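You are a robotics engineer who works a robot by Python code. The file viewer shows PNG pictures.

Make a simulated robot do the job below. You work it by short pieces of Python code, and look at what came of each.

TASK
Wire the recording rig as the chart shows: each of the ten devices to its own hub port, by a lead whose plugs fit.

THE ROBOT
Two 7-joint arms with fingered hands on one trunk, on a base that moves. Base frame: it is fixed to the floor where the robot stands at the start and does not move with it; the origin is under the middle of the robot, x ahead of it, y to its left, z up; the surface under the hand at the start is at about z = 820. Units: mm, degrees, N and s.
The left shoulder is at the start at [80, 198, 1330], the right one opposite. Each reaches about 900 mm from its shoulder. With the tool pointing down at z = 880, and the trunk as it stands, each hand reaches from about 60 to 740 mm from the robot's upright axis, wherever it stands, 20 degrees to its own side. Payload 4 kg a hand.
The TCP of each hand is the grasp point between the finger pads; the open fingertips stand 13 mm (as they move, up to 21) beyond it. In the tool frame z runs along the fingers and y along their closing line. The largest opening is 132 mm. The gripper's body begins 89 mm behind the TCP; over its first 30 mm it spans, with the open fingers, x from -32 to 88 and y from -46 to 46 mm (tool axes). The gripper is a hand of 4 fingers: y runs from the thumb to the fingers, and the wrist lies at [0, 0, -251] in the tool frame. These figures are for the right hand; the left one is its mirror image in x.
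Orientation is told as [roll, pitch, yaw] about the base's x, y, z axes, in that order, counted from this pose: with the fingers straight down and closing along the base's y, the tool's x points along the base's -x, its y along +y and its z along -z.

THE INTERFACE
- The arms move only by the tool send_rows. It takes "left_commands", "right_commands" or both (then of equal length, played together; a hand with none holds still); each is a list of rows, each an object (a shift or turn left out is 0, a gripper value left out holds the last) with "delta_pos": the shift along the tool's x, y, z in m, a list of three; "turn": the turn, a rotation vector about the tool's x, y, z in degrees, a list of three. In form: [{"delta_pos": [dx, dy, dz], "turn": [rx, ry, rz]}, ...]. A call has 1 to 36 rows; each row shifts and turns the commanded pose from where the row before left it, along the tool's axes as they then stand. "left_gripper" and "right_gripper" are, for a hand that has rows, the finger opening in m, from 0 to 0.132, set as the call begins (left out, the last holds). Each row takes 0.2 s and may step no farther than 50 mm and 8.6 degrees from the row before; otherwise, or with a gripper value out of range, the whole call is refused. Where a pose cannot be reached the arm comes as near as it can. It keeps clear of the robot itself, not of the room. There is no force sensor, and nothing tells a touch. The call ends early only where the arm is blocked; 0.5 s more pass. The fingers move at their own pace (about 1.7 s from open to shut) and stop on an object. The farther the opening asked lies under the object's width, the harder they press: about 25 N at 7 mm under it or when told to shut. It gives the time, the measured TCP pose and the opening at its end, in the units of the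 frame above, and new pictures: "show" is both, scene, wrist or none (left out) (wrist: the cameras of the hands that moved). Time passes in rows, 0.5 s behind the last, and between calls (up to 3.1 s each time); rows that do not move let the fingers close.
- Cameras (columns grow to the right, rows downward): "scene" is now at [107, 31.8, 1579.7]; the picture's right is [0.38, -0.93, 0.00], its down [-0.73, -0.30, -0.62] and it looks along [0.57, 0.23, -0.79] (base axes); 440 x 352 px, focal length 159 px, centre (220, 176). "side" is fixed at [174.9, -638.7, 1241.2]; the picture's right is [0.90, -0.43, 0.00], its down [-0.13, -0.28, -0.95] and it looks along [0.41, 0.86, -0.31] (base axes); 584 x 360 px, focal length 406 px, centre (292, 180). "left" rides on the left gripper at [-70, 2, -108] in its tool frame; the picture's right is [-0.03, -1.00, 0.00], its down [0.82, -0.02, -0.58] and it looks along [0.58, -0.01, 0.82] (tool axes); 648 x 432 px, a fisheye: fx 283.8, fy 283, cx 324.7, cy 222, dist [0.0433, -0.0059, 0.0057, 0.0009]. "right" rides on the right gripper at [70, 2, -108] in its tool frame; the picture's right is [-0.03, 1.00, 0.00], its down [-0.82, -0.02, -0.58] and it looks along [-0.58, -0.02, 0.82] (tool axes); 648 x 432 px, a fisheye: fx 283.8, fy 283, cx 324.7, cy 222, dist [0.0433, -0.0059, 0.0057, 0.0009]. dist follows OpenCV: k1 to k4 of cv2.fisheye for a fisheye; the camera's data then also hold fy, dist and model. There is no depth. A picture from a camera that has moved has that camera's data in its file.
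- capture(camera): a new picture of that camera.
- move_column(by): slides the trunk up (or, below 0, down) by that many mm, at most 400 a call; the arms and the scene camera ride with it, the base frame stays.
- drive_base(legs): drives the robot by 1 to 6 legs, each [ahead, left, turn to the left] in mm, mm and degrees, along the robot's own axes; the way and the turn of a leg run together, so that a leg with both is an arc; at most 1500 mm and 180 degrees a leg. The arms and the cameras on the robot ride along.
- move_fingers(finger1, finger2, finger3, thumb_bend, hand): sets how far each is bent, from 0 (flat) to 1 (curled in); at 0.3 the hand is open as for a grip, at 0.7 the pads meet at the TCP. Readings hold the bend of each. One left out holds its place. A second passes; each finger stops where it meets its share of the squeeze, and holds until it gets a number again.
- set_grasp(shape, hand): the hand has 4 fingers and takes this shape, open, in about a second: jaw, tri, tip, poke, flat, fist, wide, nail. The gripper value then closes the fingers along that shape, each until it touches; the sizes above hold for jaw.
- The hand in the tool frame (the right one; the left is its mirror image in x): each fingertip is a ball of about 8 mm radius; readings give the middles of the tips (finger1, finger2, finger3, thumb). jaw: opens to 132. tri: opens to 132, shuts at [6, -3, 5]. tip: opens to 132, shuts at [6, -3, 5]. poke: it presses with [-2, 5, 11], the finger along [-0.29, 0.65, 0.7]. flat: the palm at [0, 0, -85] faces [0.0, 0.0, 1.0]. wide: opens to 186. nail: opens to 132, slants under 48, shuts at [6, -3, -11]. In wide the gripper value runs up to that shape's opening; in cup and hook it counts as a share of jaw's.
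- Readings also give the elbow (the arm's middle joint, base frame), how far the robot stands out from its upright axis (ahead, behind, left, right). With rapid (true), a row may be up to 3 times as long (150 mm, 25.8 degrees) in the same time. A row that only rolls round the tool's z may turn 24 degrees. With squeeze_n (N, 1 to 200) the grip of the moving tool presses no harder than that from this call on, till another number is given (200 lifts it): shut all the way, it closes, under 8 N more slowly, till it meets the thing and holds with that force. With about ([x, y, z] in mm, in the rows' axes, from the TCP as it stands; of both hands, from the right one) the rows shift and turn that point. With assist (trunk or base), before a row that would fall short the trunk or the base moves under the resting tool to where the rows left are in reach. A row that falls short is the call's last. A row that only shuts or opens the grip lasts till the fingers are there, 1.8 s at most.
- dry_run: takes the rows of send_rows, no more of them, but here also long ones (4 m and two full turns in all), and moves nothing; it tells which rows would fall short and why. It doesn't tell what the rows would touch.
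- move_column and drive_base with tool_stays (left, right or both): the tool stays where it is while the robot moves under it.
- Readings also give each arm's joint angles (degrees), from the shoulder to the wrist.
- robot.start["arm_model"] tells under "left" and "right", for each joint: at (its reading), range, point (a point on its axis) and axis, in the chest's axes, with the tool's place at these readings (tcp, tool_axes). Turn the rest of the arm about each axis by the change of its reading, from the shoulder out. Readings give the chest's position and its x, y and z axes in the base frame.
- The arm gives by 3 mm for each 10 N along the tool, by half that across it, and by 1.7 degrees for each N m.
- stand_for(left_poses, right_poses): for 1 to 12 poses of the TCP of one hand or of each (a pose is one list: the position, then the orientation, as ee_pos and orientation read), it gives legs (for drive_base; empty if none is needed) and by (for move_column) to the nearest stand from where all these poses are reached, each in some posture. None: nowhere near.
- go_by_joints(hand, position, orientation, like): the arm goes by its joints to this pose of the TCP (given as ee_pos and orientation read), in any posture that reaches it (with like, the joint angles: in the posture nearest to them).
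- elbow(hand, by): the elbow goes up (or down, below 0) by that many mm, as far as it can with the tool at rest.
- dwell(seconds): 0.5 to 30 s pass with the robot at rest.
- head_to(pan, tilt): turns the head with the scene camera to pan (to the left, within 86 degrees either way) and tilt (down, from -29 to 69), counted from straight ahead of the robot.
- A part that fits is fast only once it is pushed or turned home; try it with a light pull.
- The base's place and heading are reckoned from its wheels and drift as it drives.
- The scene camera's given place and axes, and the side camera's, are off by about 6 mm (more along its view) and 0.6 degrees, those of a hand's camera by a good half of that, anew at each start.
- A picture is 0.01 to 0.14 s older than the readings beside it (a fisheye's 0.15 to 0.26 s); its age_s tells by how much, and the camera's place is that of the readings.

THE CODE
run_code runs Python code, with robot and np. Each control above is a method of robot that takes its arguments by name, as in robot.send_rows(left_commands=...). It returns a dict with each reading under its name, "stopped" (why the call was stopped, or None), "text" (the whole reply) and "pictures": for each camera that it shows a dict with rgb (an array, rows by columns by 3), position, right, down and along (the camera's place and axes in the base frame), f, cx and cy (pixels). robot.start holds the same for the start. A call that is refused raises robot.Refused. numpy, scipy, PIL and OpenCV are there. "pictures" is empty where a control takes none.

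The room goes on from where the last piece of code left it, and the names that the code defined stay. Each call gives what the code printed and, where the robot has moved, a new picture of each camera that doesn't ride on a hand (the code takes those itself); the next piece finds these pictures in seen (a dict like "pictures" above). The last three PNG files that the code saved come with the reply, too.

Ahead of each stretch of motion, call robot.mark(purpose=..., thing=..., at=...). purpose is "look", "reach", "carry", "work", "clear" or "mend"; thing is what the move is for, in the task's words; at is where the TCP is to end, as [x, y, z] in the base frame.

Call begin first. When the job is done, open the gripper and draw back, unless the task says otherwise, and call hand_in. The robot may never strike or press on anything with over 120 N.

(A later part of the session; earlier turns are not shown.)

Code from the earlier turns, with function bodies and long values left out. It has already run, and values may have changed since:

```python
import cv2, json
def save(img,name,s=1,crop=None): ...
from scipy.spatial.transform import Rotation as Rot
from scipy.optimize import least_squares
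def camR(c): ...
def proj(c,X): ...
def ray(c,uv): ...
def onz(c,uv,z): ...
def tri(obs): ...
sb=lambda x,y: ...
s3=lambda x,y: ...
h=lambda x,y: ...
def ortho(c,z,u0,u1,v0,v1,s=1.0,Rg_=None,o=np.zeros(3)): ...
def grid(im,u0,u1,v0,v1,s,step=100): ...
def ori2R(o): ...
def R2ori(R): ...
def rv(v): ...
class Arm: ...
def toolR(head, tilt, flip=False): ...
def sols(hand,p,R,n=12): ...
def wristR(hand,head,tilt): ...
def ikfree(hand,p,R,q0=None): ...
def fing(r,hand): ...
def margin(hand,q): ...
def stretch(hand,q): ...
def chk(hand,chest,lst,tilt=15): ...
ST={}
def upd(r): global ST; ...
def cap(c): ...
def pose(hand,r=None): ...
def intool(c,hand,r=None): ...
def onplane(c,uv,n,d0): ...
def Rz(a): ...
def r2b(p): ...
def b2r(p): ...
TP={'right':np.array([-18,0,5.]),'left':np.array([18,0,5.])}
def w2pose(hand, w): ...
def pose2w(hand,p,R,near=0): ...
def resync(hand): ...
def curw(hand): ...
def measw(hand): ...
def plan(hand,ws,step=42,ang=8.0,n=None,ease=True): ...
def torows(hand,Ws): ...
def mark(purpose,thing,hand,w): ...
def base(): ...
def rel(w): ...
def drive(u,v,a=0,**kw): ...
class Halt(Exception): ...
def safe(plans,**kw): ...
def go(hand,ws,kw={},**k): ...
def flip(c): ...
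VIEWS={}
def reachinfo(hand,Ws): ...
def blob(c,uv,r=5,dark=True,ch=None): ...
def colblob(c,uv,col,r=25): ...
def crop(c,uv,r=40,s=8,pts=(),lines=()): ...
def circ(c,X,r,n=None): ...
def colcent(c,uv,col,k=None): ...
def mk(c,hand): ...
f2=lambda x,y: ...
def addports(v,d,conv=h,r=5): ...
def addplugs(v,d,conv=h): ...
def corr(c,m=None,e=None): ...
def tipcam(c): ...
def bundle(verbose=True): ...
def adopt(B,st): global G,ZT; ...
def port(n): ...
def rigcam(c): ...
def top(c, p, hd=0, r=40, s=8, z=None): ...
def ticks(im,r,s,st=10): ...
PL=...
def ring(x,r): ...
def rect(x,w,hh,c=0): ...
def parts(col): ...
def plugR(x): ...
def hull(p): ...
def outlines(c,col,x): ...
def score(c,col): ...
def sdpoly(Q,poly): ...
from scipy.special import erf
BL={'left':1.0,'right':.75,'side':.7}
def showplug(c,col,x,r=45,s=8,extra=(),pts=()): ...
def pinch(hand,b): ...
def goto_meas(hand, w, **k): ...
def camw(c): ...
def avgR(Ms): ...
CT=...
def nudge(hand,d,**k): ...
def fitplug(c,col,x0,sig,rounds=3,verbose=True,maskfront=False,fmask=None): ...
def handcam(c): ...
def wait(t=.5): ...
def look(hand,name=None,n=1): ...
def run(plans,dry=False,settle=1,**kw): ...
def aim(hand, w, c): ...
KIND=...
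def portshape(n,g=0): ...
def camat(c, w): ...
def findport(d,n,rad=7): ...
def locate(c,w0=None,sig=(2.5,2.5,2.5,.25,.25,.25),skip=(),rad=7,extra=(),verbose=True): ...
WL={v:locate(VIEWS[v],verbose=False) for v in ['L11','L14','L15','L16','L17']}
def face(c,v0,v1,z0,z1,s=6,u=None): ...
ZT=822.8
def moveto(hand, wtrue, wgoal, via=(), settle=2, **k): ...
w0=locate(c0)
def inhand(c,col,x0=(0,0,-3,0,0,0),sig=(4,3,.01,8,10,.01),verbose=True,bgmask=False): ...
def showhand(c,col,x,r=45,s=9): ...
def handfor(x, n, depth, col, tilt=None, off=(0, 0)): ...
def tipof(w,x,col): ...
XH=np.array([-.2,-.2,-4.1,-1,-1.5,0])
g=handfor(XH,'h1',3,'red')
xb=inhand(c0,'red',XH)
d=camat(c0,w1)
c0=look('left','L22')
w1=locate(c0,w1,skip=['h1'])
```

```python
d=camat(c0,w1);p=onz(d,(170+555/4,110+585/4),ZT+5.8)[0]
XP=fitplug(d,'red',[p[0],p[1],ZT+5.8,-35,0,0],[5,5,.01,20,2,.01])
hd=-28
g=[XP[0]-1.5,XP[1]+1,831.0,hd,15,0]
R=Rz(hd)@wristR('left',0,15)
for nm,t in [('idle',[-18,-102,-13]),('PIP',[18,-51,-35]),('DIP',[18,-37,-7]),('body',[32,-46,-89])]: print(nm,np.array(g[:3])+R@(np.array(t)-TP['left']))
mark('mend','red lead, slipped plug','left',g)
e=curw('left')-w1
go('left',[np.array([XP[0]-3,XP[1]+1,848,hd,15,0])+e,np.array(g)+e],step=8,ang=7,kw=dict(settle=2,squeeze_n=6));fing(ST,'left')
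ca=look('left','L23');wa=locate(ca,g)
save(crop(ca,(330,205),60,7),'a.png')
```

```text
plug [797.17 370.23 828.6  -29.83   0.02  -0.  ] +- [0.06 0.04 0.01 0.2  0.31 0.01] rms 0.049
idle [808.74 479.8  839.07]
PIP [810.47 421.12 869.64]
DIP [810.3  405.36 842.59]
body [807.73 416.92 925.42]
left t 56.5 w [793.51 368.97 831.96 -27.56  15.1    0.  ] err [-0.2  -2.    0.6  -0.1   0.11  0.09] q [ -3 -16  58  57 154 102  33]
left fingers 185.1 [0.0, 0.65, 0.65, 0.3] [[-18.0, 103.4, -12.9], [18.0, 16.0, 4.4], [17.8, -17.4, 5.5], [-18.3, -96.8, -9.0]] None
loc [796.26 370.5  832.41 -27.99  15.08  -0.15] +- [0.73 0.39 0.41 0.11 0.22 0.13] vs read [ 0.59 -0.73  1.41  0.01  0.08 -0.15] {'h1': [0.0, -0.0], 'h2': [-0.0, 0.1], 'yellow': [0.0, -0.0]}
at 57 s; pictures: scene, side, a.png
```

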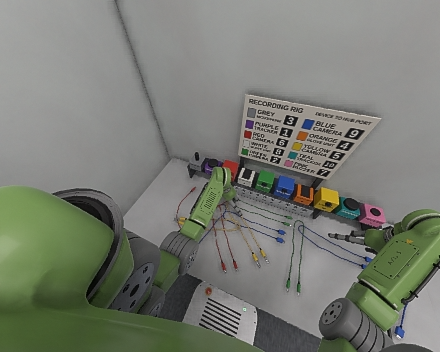

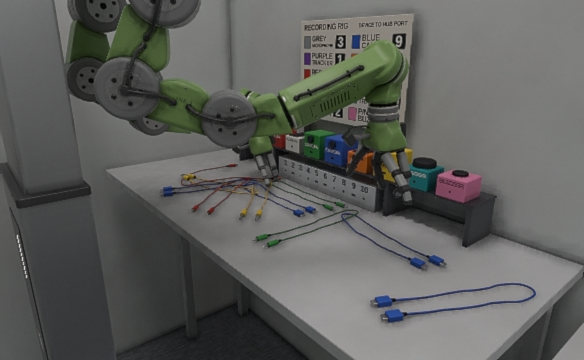

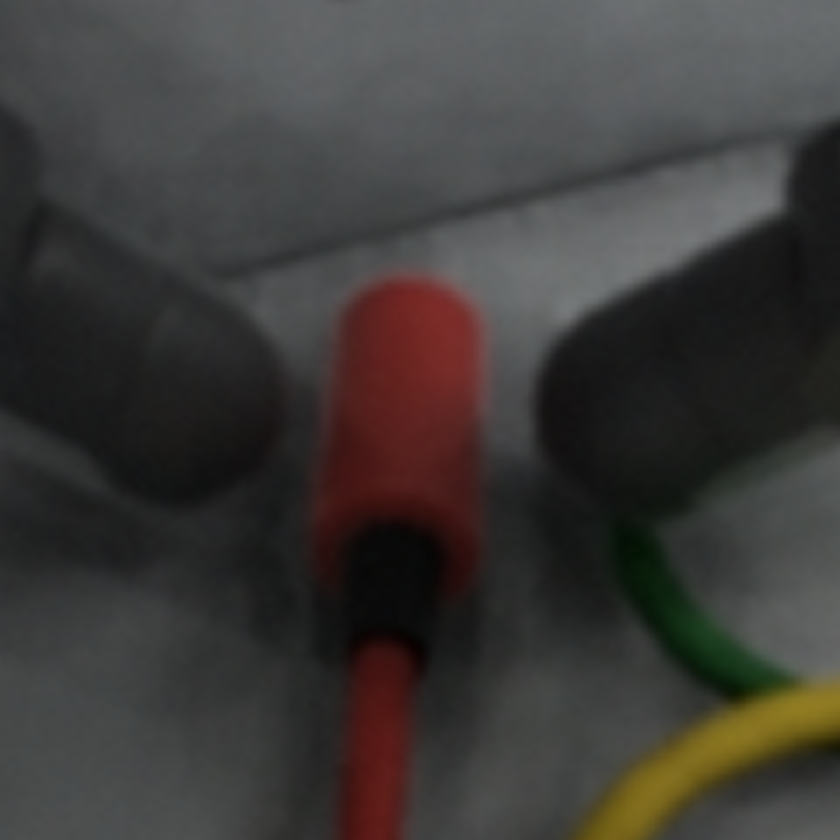

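```python
save((255*(ca['rgb']/255.)**.7).astype(np.uint8),'a.png',2.5)
for v in ['L14','L15','L17','L18','L20','L22','L23']: print(v,VIEWS[v]['tips'][3])
save(np.hstack([(255*(VIEWS[v]['rgb'][150:290,40:160]/255.)**.7).astype(np.uint8) for v in ['L9','L15','L17','L22','L23']]),'b.png',3)
```

```text
L14 [ -17.7 -104.1  -13.8]
L15 [ -18.8 -100.2  -10.6]
L17 [ -18.1 -102.9  -11.5]
L18 [ -18.1 -102.9  -11.5]
L20 [ -18.1 -102.9  -11.5]
L22 [ -18.8 -102.2  -12.1]
L23 [-18.3 -96.8  -9. ]
at 57 s; pictures: a.png, b.png
```

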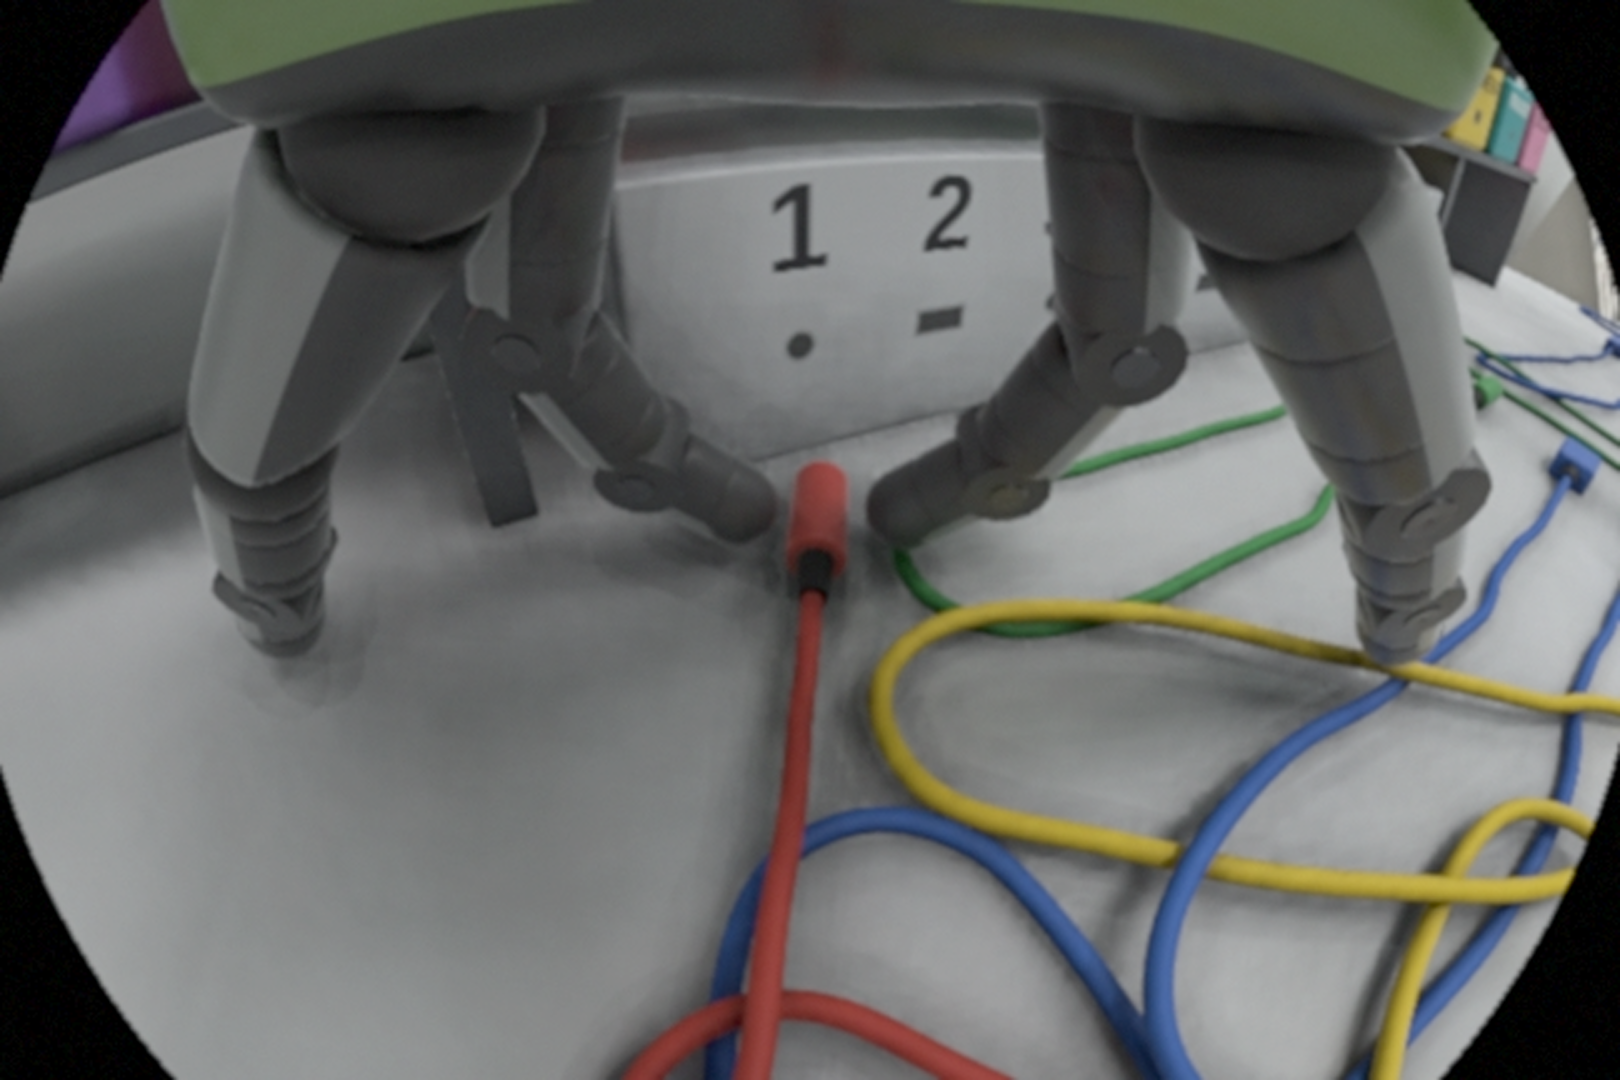

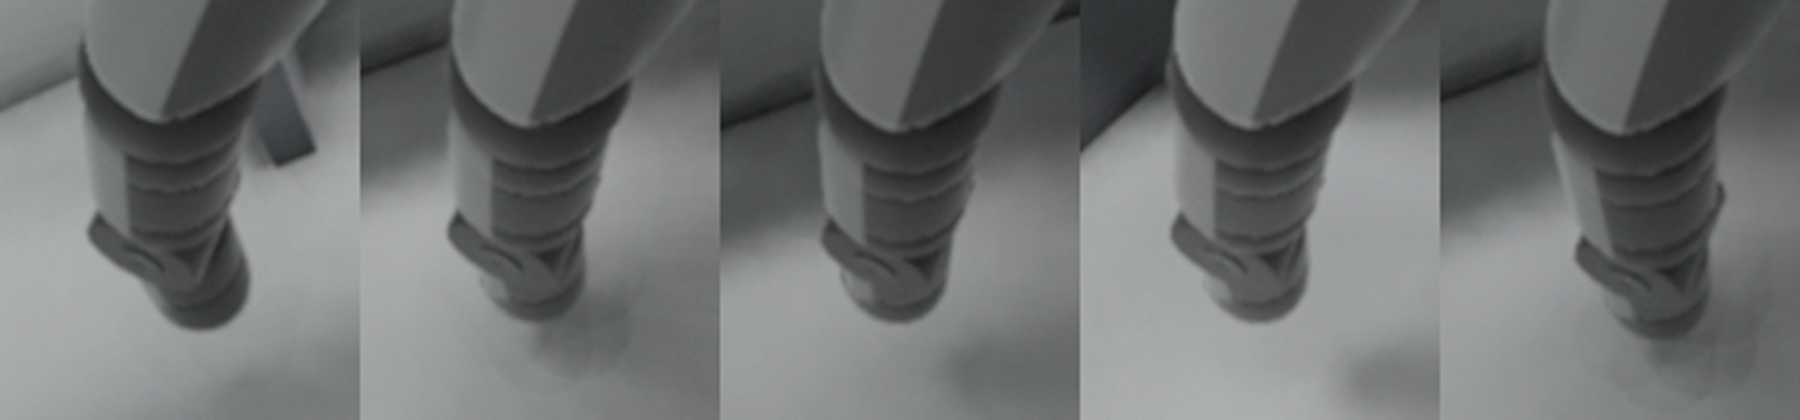

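```python
pinch('left',0.71)
cb=look('left','L24');wb=locate(cb,wa)
xa=inhand(cb,'red',(0,0,ZT+5.8-wb[2],0,0,0))
save(showhand(cb,'red',xa),'a.png')
```

```text
left fingers 190.7 [0.0, 0.67, 0.69, 0.22] [[-18.0, 103.4, -12.9], [18.0, 12.7, 5.9], [17.6, -10.2, 5.0], [-18.2, -101.7, -11.3]] None
loc [796.06 370.33 832.82 -28.    15.08  -0.14] +- [0.74 0.4  0.42 0.23 0.24 0.21] vs read [-0.21 -0.17  0.41 -0.01  0.    0.  ] {'h1': [-0.0, -0.0], 'h2': [0.0, 0.0]}
inhand [ 0.47 -0.87 -4.22 -1.65 -2.15 -0.  ] gap 8.8 tips y 202.0 ctr y 207.9 cord 4 rms 0.057
at 58 s; pictures: scene, side, a.png
```

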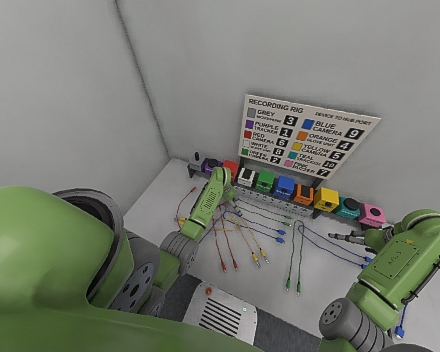

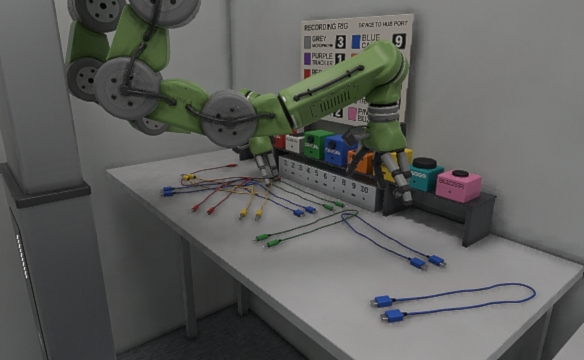

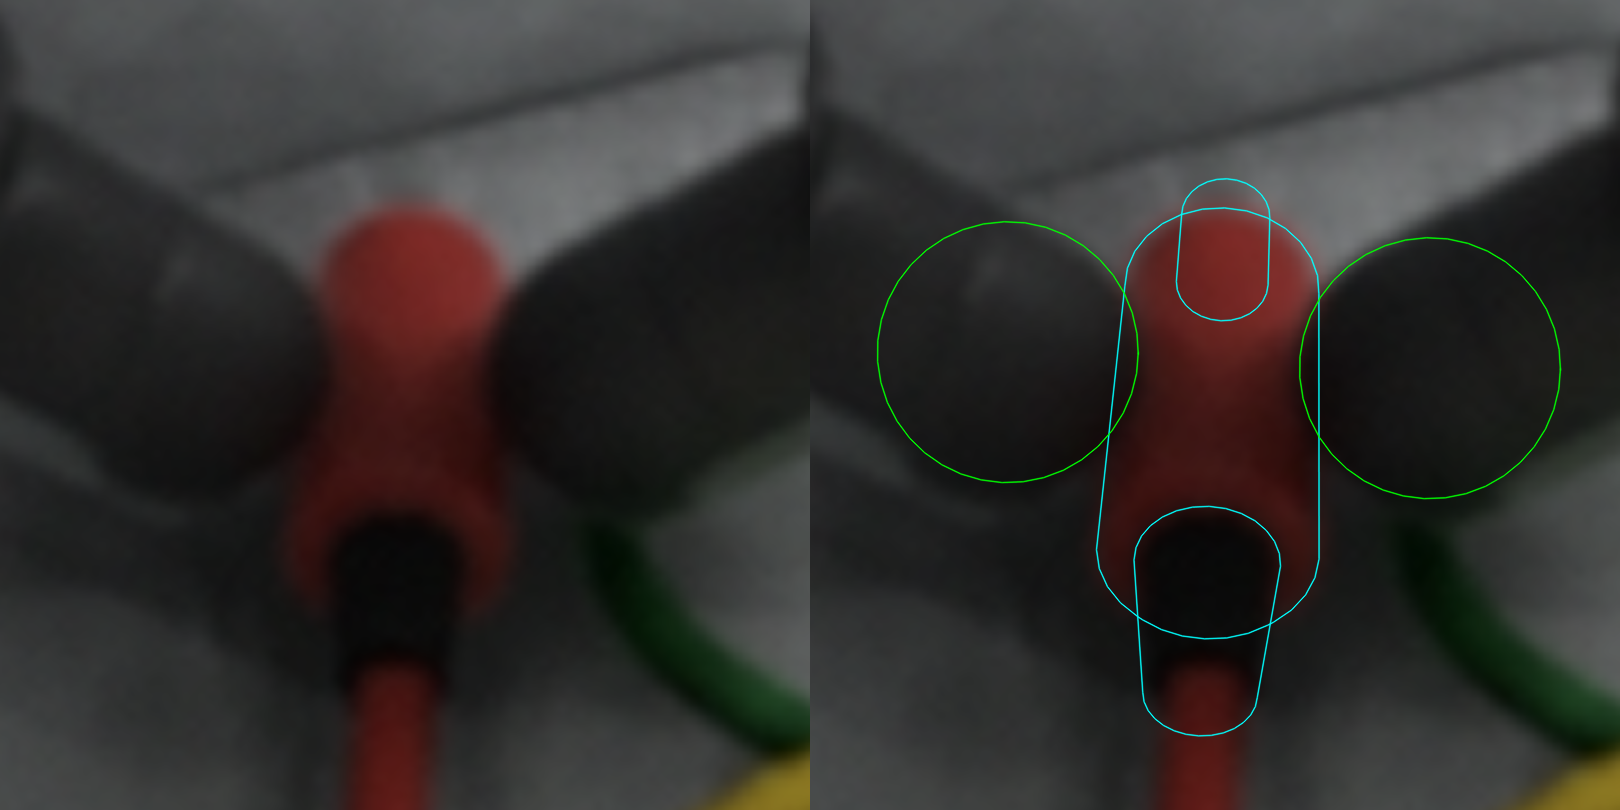

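```python
XH=xa.copy();XH[4]=0
g=handfor(XH,'h1',-7,'red');wt=wb.copy();wt[2]=831.0
mark('carry','red lead to hub port 1','left',g)
moveto('left',wt,g,via=[[795,369,842,-26,15]],step=8,ang=7);fing(ST,'left')
c0=look('left','L25');w0=locate(c0,g);save(c0['rgb'],'b.png',4,(170,110,490,330))
xb=inhand(c0,'red',xa);print(tipof(w0,xb,'red')-port('h1'))
save(showhand(c0,'red',xb),'a.png')
```

```text
left t 59.7 w [796.26 361.01 855.1    1.96  14.9    0.1 ] err [-1.11 -0.34 -0.25 -0.22 -0.01  0.05] q [-10 -15  58  60 143 107  67]
left fingers 191.2 [0.0, 0.67, 0.69, 0.21] [[-18.0, 103.4, -12.9], [17.6, 12.1, 6.9], [17.6, -10.2, 5.0], [-18.1, -102.7, -11.5]] None
loc [799.71 361.91 854.47   1.47  14.98   0.05] +- [0.15 0.11 0.15 0.06 0.19 0.03] vs read [-0.01  1.2  -0.51 -0.18 -0.02  0.05] {'h1': [0.0, -0.0], 'h3': [-0.1, -0.0], 'h4': [0.0, 0.1], 'h7': [0.0, -0.0], 'purple': [0.0, -0.0]}
inhand [ 0.61 -1.26 -4.22 -2.95 -0.39  0.  ] gap 7.2 tips y 202.2 ctr y 207.7 cord -0 rms 0.058
[-6.87  0.27 -0.67]
at 60 s; pictures: scene, side, b.png, a.png
```

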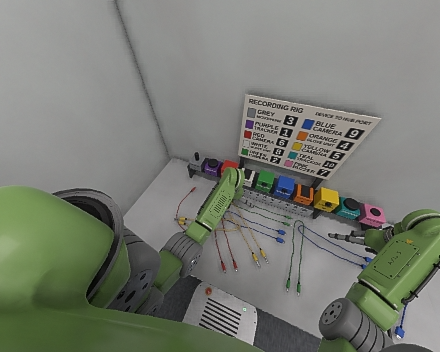

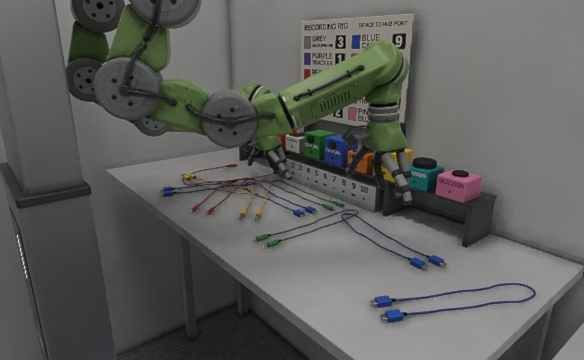

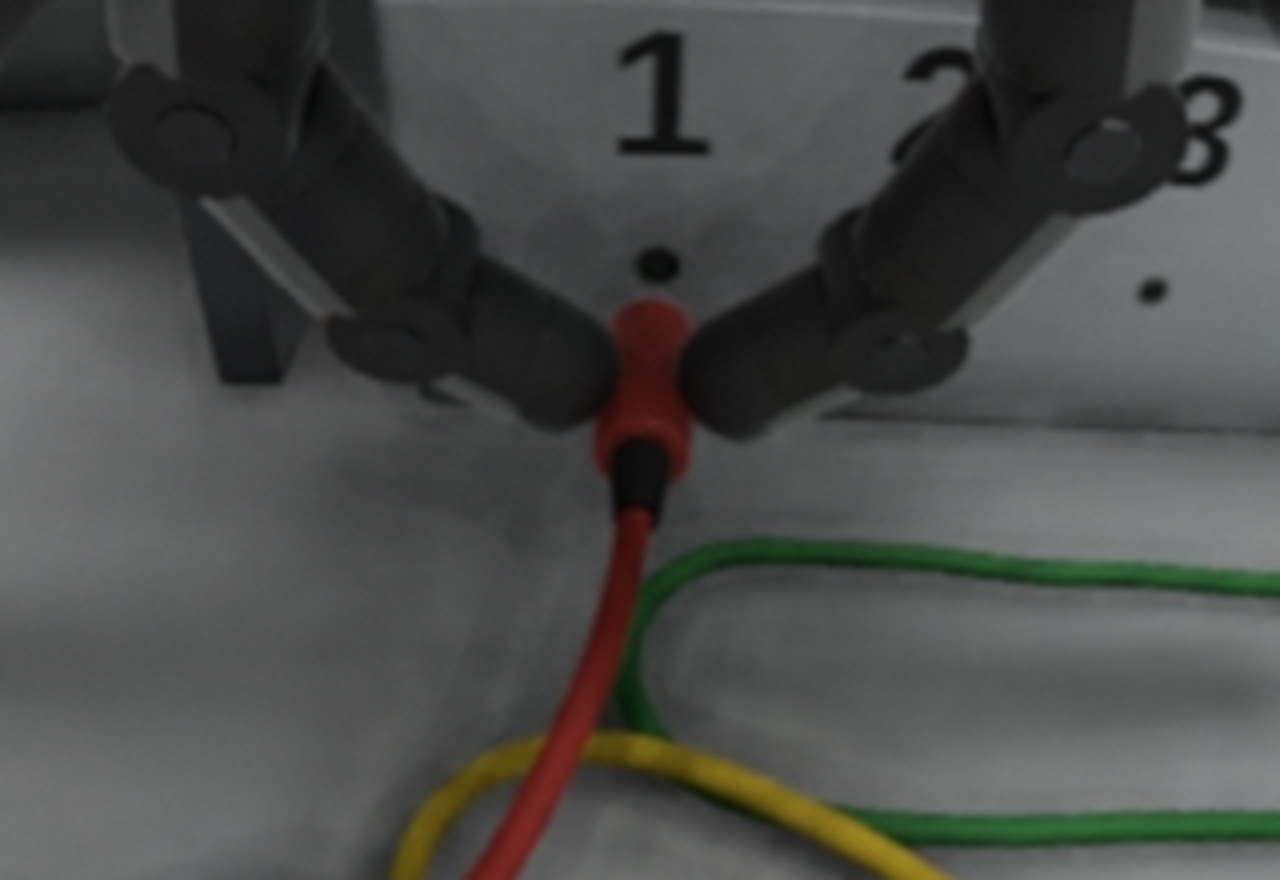

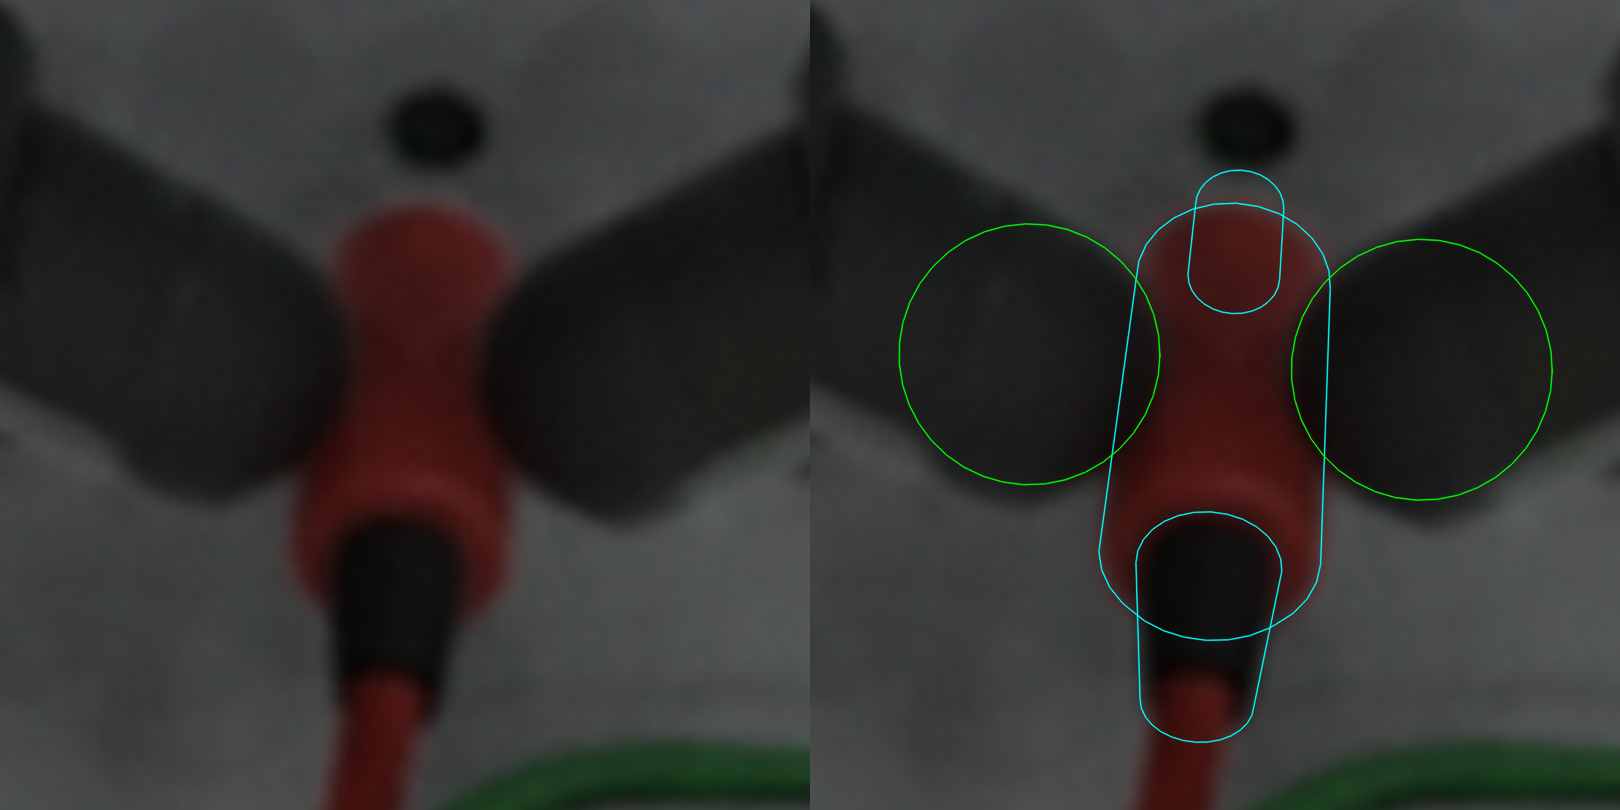

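```python
XH=xb.copy();XH[4]+=1.5
g=handfor(XH,'h1',9.5,'red')
mark('work','red lead into hub port 1','left',g)
moveto('left',w0,g,via=[handfor(XH,'h1',-3,'red')],step=4,settle=1);fing(ST,'left')
c0=look('left','L26');w1=locate(c0,g,skip=['h1']);save(c0['rgb'],'b.png',4,(170,110,490,330))
xb=inhand(c0,'red',XH);print(tipof(w1,xb,'red')-port('h1'))
def seated(c,w,n,r=45,s=9):
    d=camat(c,w);col=KIND[n];x=np.r_[port(n)-[13,0,0],0,0,0];ctr=proj(d,x[:3])[0]
    im=dict(c,rgb=(255*(c['rgb']/255.)**.7).astype(np.uint8))
    return np.hstack([crop(im,ctr,r,s),crop(im,ctr,r,s,[],[(np.r_[o,o[:1]],(0,255,255)) for o in outlines(d,col,x)[:2]]+[(proj(d,portshape(n)),(0,255,0))])])
save(seated(c0,w1,'h1'),'a.png')
```

```text
left t 61.4 w [813.48 360.13 855.5    3.61  14.    -0.1 ] err [-0.31 -0.39 -0.37 -0.05  0.18 -0.1 ] q [-10 -11  59  54 143 106  69]
left fingers 191.3 [0.0, 0.69, 0.71, 0.21] [[-18.0, 103.4, -12.9], [17.9, 9.1, 5.5], [18.1, -6.9, 3.8], [-18.1, -102.7, -11.5]] None
loc [815.48 360.48 854.84   3.06  14.01  -0.14] +- [0.12 0.13 0.08 0.06 0.1  0.03] vs read [-0.65 -0.61 -0.16  0.11  0.12 -0.14] {'h3': [0.1, -0.0], 'h4': [-0.0, 0.0], 'h6': [-0.1, 0.0], 'green': [0.1, -0.1], 'purple': [0.0, 0.0]}
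inhand [14.81 -6.2  -4.22 -5.56 45.2   0.  ] gap -4.4 tips y 191.2 ctr y 191.5 cord 30 rms 0.222
[17.2  -5.4  14.61]
at 61 s; pictures: scene, side, b.png, a.png
```

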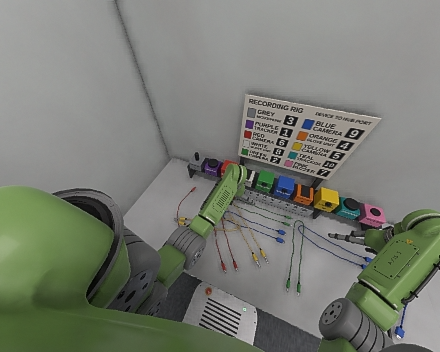

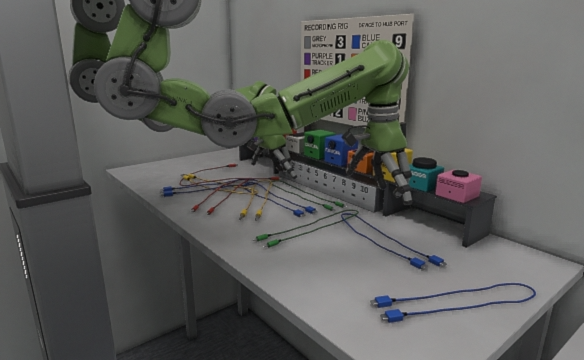

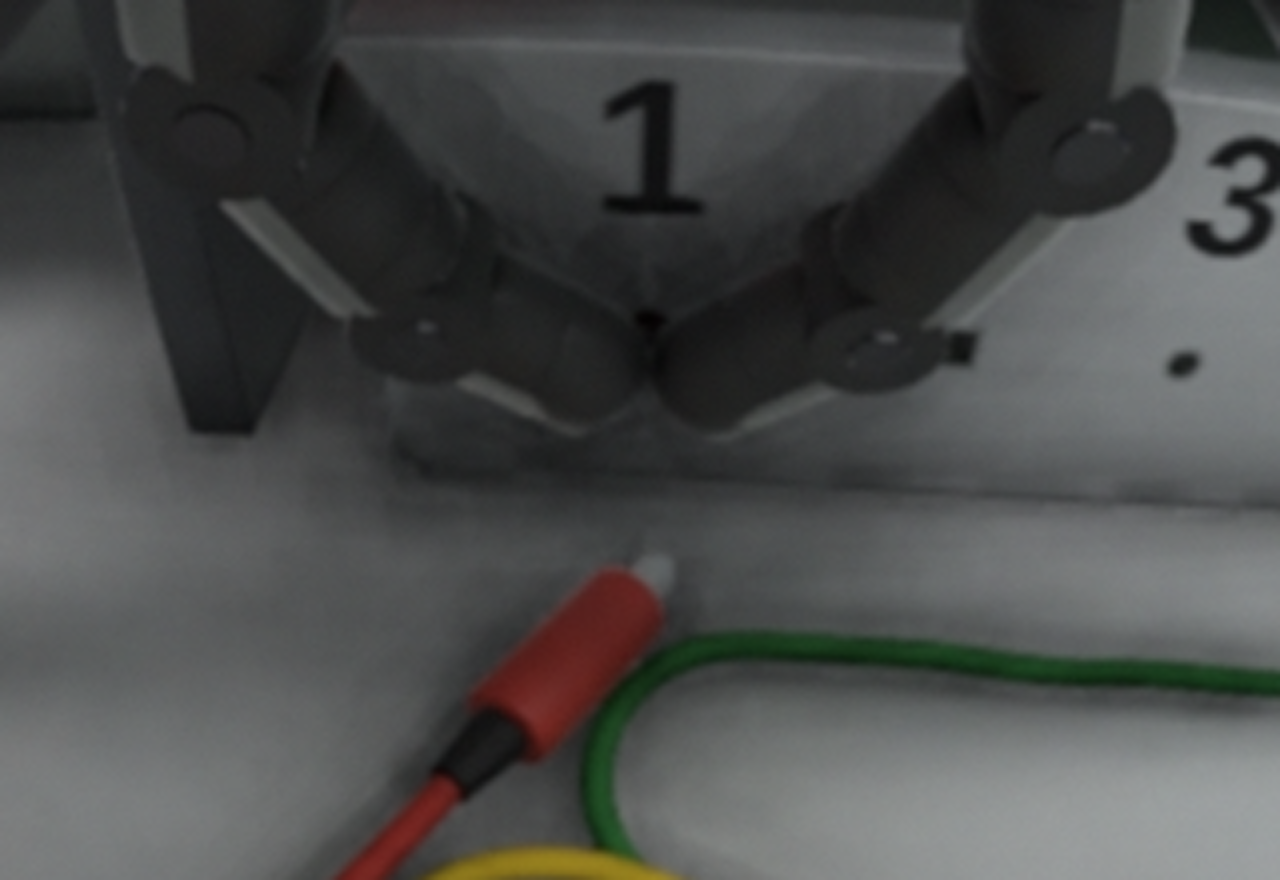

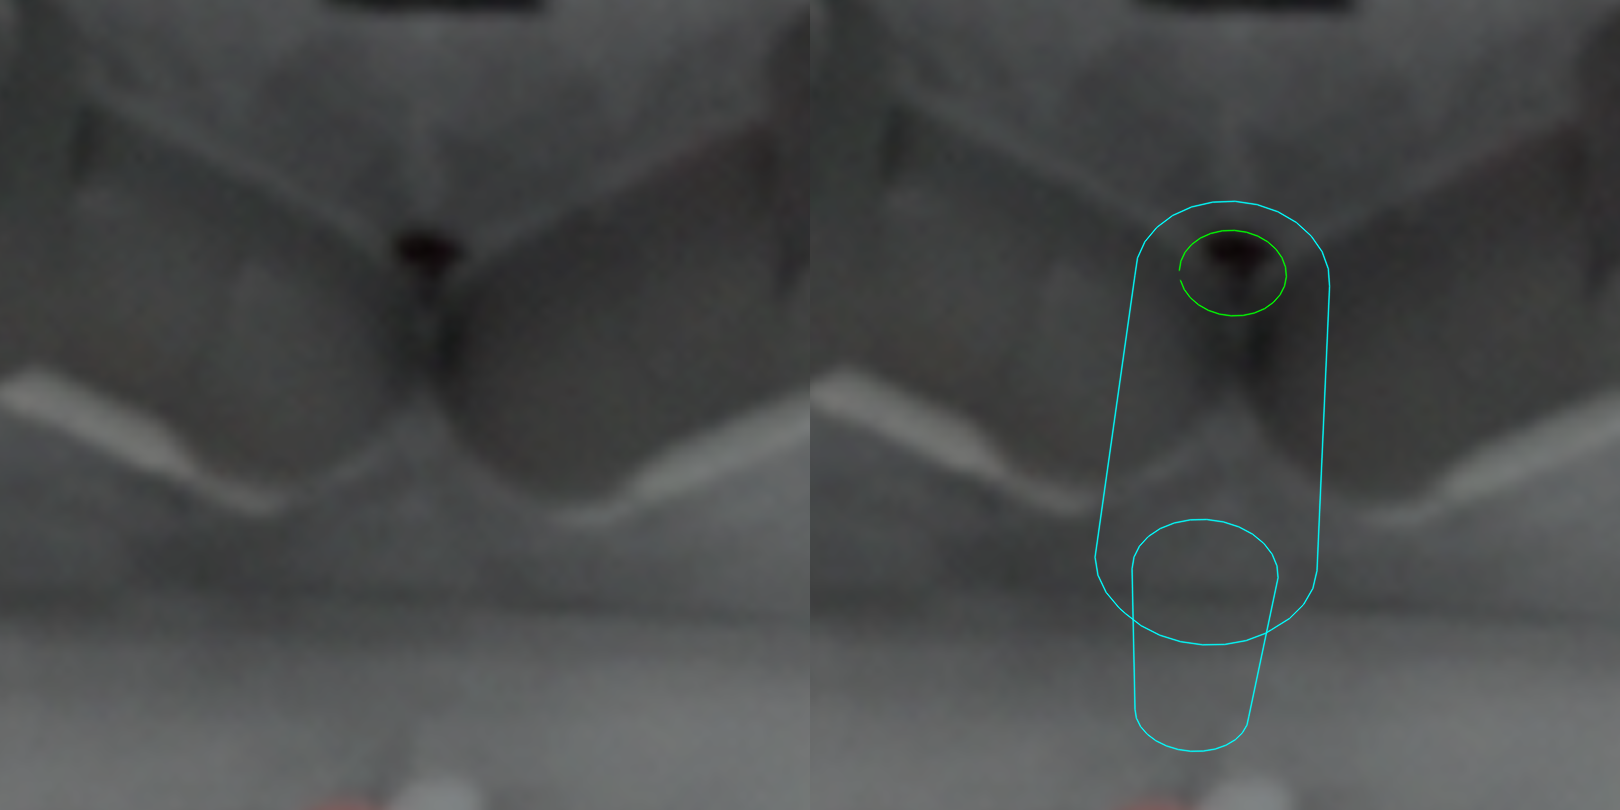

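```python
T0={'left':15,'right':15}
def setgrip(hand,kind):
    TP[hand][2]=-11 if kind=='nail' else 5;T0[hand]=2 if kind=='nail' else 15
def handcam(c):
    hand=c['hand'];Rw=wristR(hand,0,T0[hand]);d=dict(c);d['position']=Rw@(CT[hand][0]-TP[hand]);d['right'],d['down'],d['along']=(Rw@CT[hand][1]).T
    d=corr(d);T=(c['tips'][1:3]-TP[hand])@Rw.T;d['fm']=[circ(d,t,9.8) for t in T];d['T']=T;return d
def Rlev(hand,w): return Rz(w[3])@Rot.from_euler('x',w[5],degrees=True).as_matrix()@Rot.from_euler('y',-(w[4]-T0[hand]),degrees=True).as_matrix()
def handfor(hand,x,n,depth,tilt=None,off=(0,0),roll=None,head=None):
    col=KIND[n];w=np.r_[0,0,0,-x[3] if head is None else head,T0[hand]-x[4] if tilt is None else tilt,-x[5] if roll is None else roll]
    w[:3]=port(n)+[depth,off[0],off[1]]-Rlev(hand,w)@(x[:3]+plugR(x)[:,0]*(13+PL[col]['tl']));return w
def tipof(hand,w,x,col): return np.array(w[:3])+Rlev(hand,w)@(x[:3]+plugR(x)[:,0]*(13+PL[col]['tl']))
d=camat(VIEWS['L11'],WL['L11']);print(onz(d,(30/2.5,615/2.5),ZT+5.8))
robot.mark(purpose='reach',thing='red lead, other plug',at=r2b([725,600,870]).round().tolist())
go('left',[[790,368,885,0,13,0]],step=18,kw=dict(settle=0))
setgrip('left','nail')
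go('left',[[735,480,900,-20,6,0],[728,600,868,-38,2,0]],step=34,kw=dict(settle=2,left_gripper=0.022));fing(ST,'left')
c0=look('left','L27');save(c0['rgb'],'a.png',2.5);print(camw(c0))
```

```text
[[761.94 592.57 828.6 ]]
left t 62.7 w [791.34 366.77 885.98  -0.14  13.     0.1 ] err [ 1.34 -1.23  0.98 -0.14  0.    0.1 ] q [ -9 -18  66  58 140 114  61]
left t 66.0 w [727.77 599.18 867.19 -37.97   1.9   -0.2 ] err [-0.23 -0.82 -0.81  0.03 -0.1  -0.2 ] q [ 25 -12  70  40 141 119 -14]
left nail 21.8 [0.69, 0.69, 0.69, 0.53] [[-17.8, 18.7, -11.3], [17.6, 19.8, -11.9], [18.3, -18.9, -10.8], [-17.6, -18.7, -11.3]] None
[728.56 598.27 865.83 -38.     1.88   0.01]
at 66 s; pictures: scene, side, a.png
```

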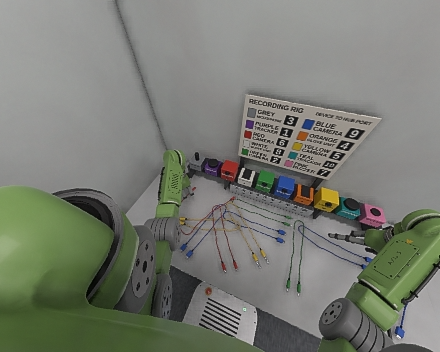

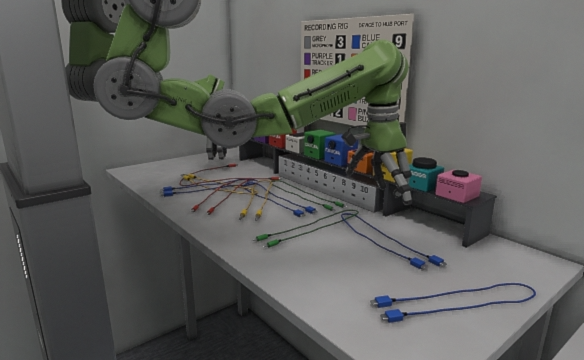

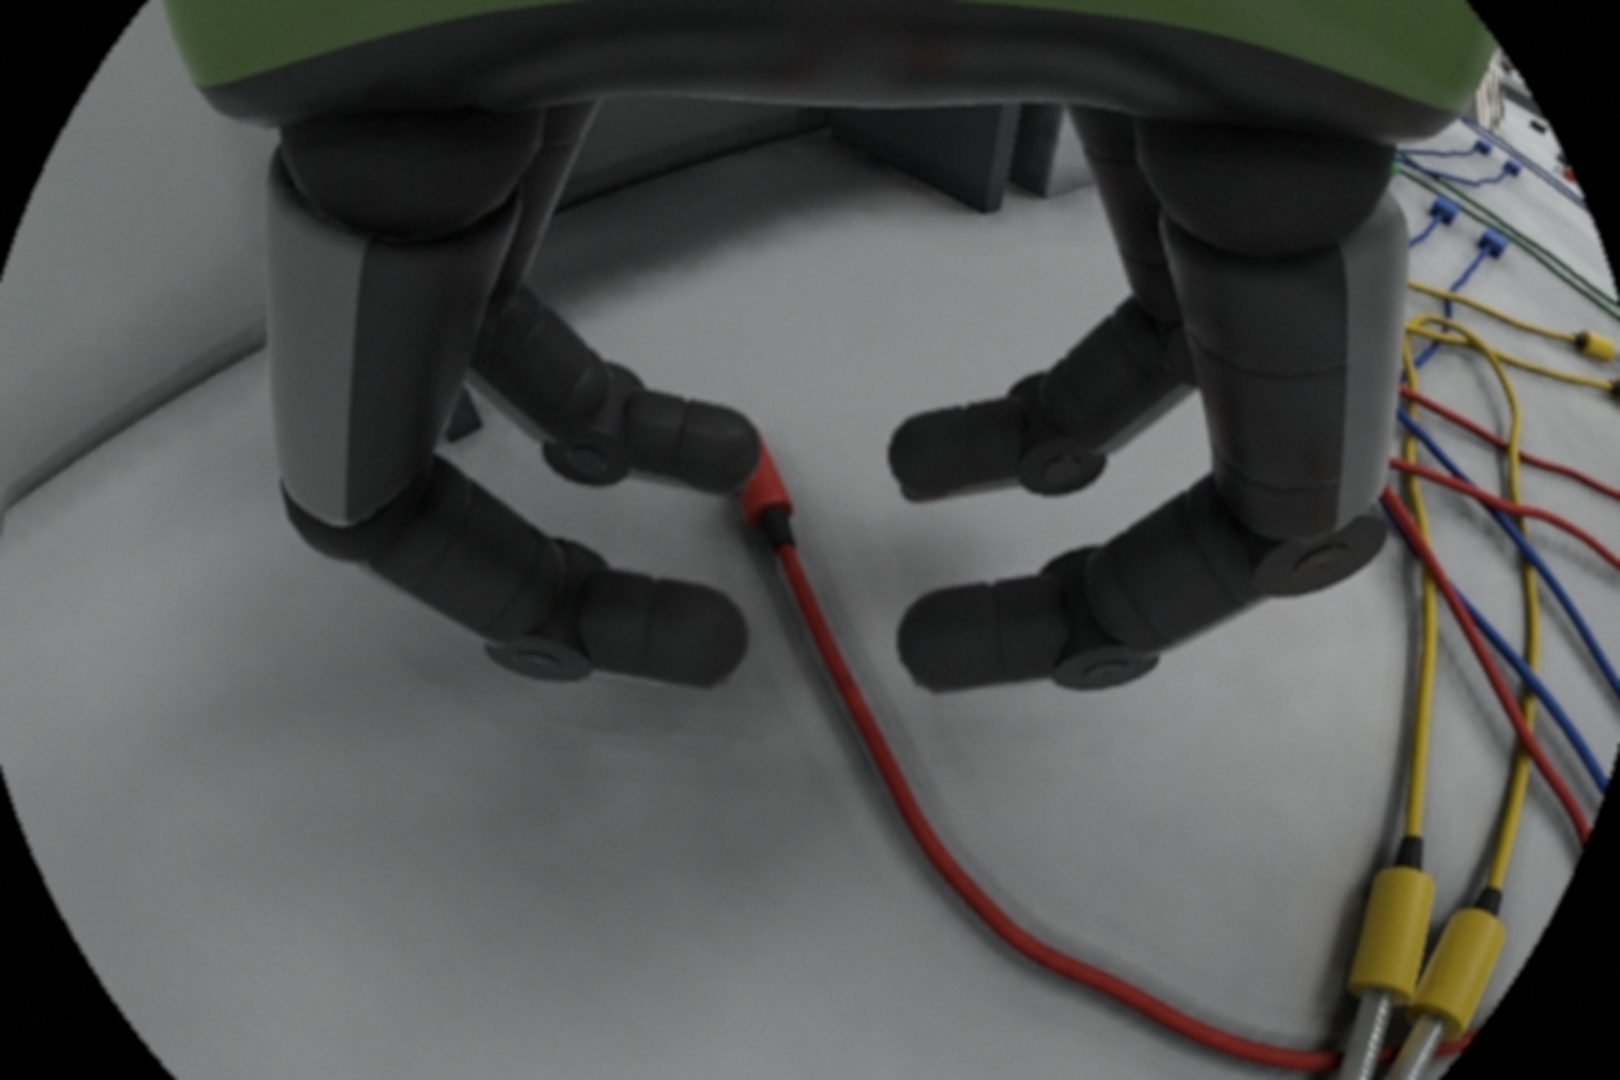

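```python
def truew(c): return (camw(c)+measw(c['hand'])+2*(curw(c['hand'])+OFF[c['hand']]))/4
OFF={'left':np.array([0,-1.2,-.2,0,0,0]),'right':np.zeros(6)}
def fmask(c,d,w,r=9.5):
    hand=c['hand'];R=Rz(w[3])@Rot.from_euler('x',w[5],degrees=True).as_matrix()@wristR(hand,0,w[4]);out=[]
    for t in c['tips']:
        if abs(t[1])<45: out.append(np.vstack([circ(d,np.array(w[:3])+R@(t+dd-TP[hand]),r) for dd in [np.zeros(3),np.array([0,np.sign(t[1])*22,-6 if t[2]<-5 else -13])]]))
    return out
def findplug(c,w,col,uv,hd,zt,sigp=.01,**k):
    d=camat(c,w);z=zt+PL[col]['r'];p=onz(d,uv,z)[0] if len(uv)==2 else uv
    return fitplug(d,col,[p[0],p[1],z,hd,0,0],[5,5,.01,20,sigp,.01],fmask=fmask(c,d,w),**k)
w0=truew(c0);XP=findplug(c0,w0,'red',(758/2.5,480/2.5),-18,821.8)
def graspw(hand,XP,back,z,hd=None):
    hd=XP[3] if hd is None else hd;p=XP[:3]-back*Rz(XP[3])[:,0];return np.array([p[0],p[1],z,hd,T0[hand],0])
g=graspw('left',XP,4,835);mark('reach','red lead, other plug','left',g)
moveto('left',w0,g,via=[g+[0,0,12,0,0,0]],step=10)
c0=look('left','L28');w0=truew(c0);print(w0);XP=findplug(c0,w0,'red',XP[:3],XP[3],821.8)
save(c0['rgb'],'a.png',4,(170,110,490,330))
```

```text
plug [760.31 594.97 827.6  -16.17   0.     0.  ] +- [0.09 0.08 0.01 0.28 0.01 0.01] rms 0.069
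left t 67.7 w [755.31 595.84 835.61 -16.27   2.3   -0.2 ] err [-1.08 -1.48 -0.23 -0.09  0.24 -0.25] q [ 23  -6  61  39 145 112  14]
[756.02 595.43 835.45 -16.22   2.16  -0.05]
plug [760.18 593.49 827.6  -16.44   0.    -0.  ] +- [0.05 0.03 0.01 0.11 0.01 0.01] rms 0.045
at 68 s; pictures: scene, side, a.png
```

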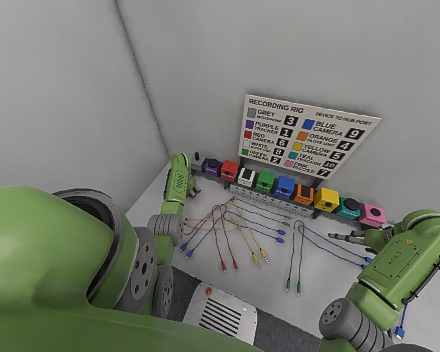

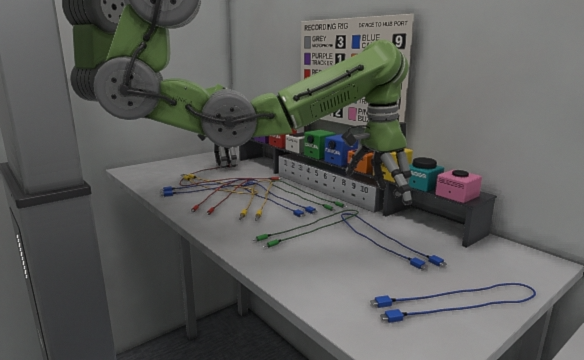

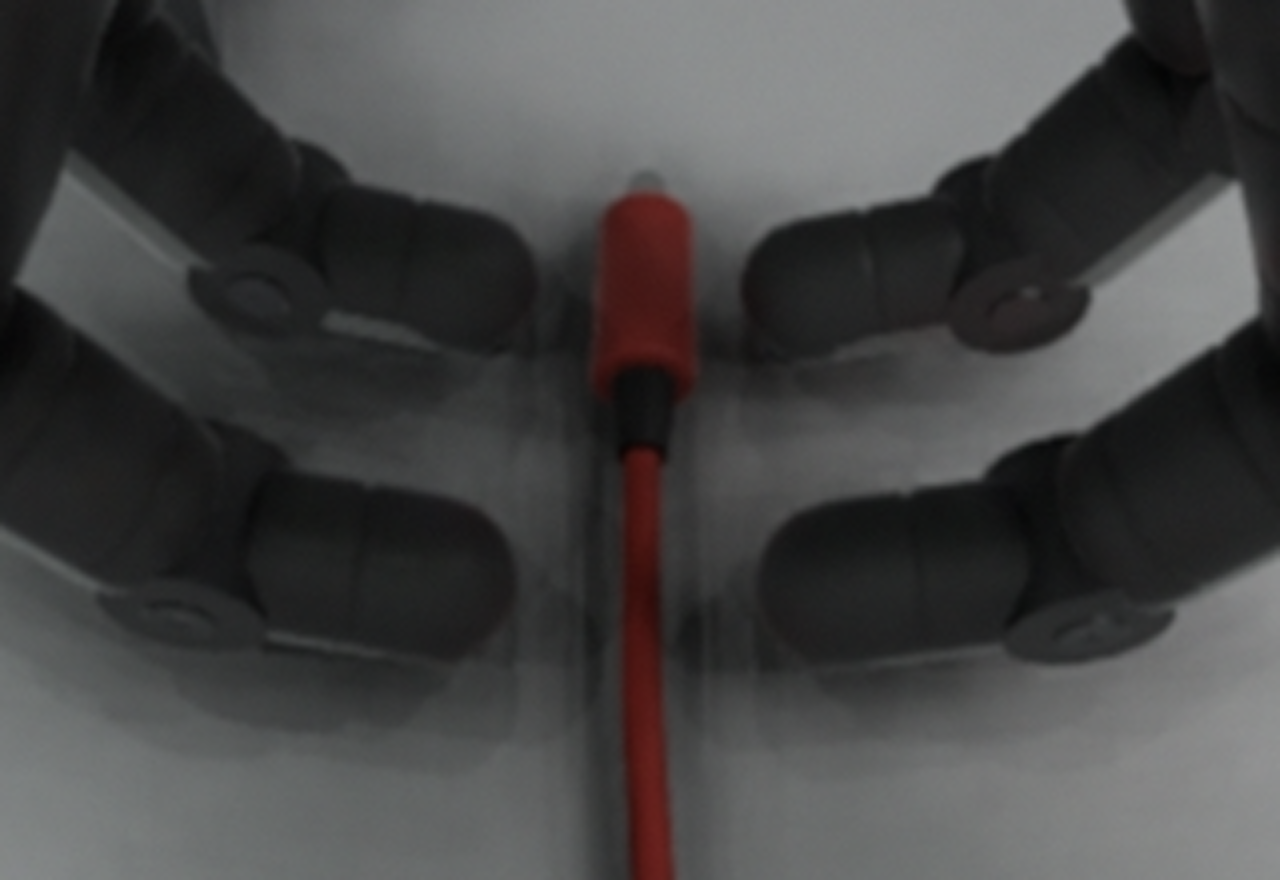

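```python
T0['left']=0
g=graspw('left',XP,3,828.8)
moveto('left',w0,g,step=4,settle=1);fing(ST,'left')
ca=look('left','L29');wa=(camw(ca)+measw('left'))/2;print(wa)
def grip(hand,o,sq=None,n=1):
    kw={hand+'_gripper':o}
    if sq: kw['squeeze_n']=sq
    r=run({hand:np.array([curw(hand)]*n)},settle=0,**kw);fing(r,hand)
grip('left',0,5)
cb=look('left','L30');wb=(camw(cb)+measw('left'))/2;print(wb)
save(np.hstack([crop(c_,(330,205),70,6) for c_ in [ca,cb]]),'a.png')
```

```text
left t 68.6 w [757.18 594.25 828.39 -16.16   0.3   -0.1 ] err [-0.48 -1.98 -0.8   0.23  0.41 -0.2 ] q [ 22  -3  59  36 143 112  15]
left nail 21.8 [0.69, 0.69, 0.69, 0.53] [[-17.8, 18.7, -11.3], [17.6, 19.8, -11.9], [18.3, -18.9, -10.8], [-17.6, -18.7, -11.3]] None
[757.9  594.13 828.67 -16.18   0.2   -0.07]
left t 70.3 w [756.99 593.78 828.06 -16.16   0.2   -0.1 ] err [-0.68 -2.44 -1.13  0.23  0.31 -0.2 ] q [ 22  -4  60  35 144 112  15]
left nail 1.0 [0.75, 0.73, 0.73, 0.62] [[-18.3, 6.3, -10.8], [17.9, 10.5, -10.7], [18.1, -12.0, -10.8], [-17.8, -8.3, -9.7]] None
[757.7  593.66 828.37 -16.19   0.12  -0.06]
at 71 s; pictures: scene, side, a.png
```

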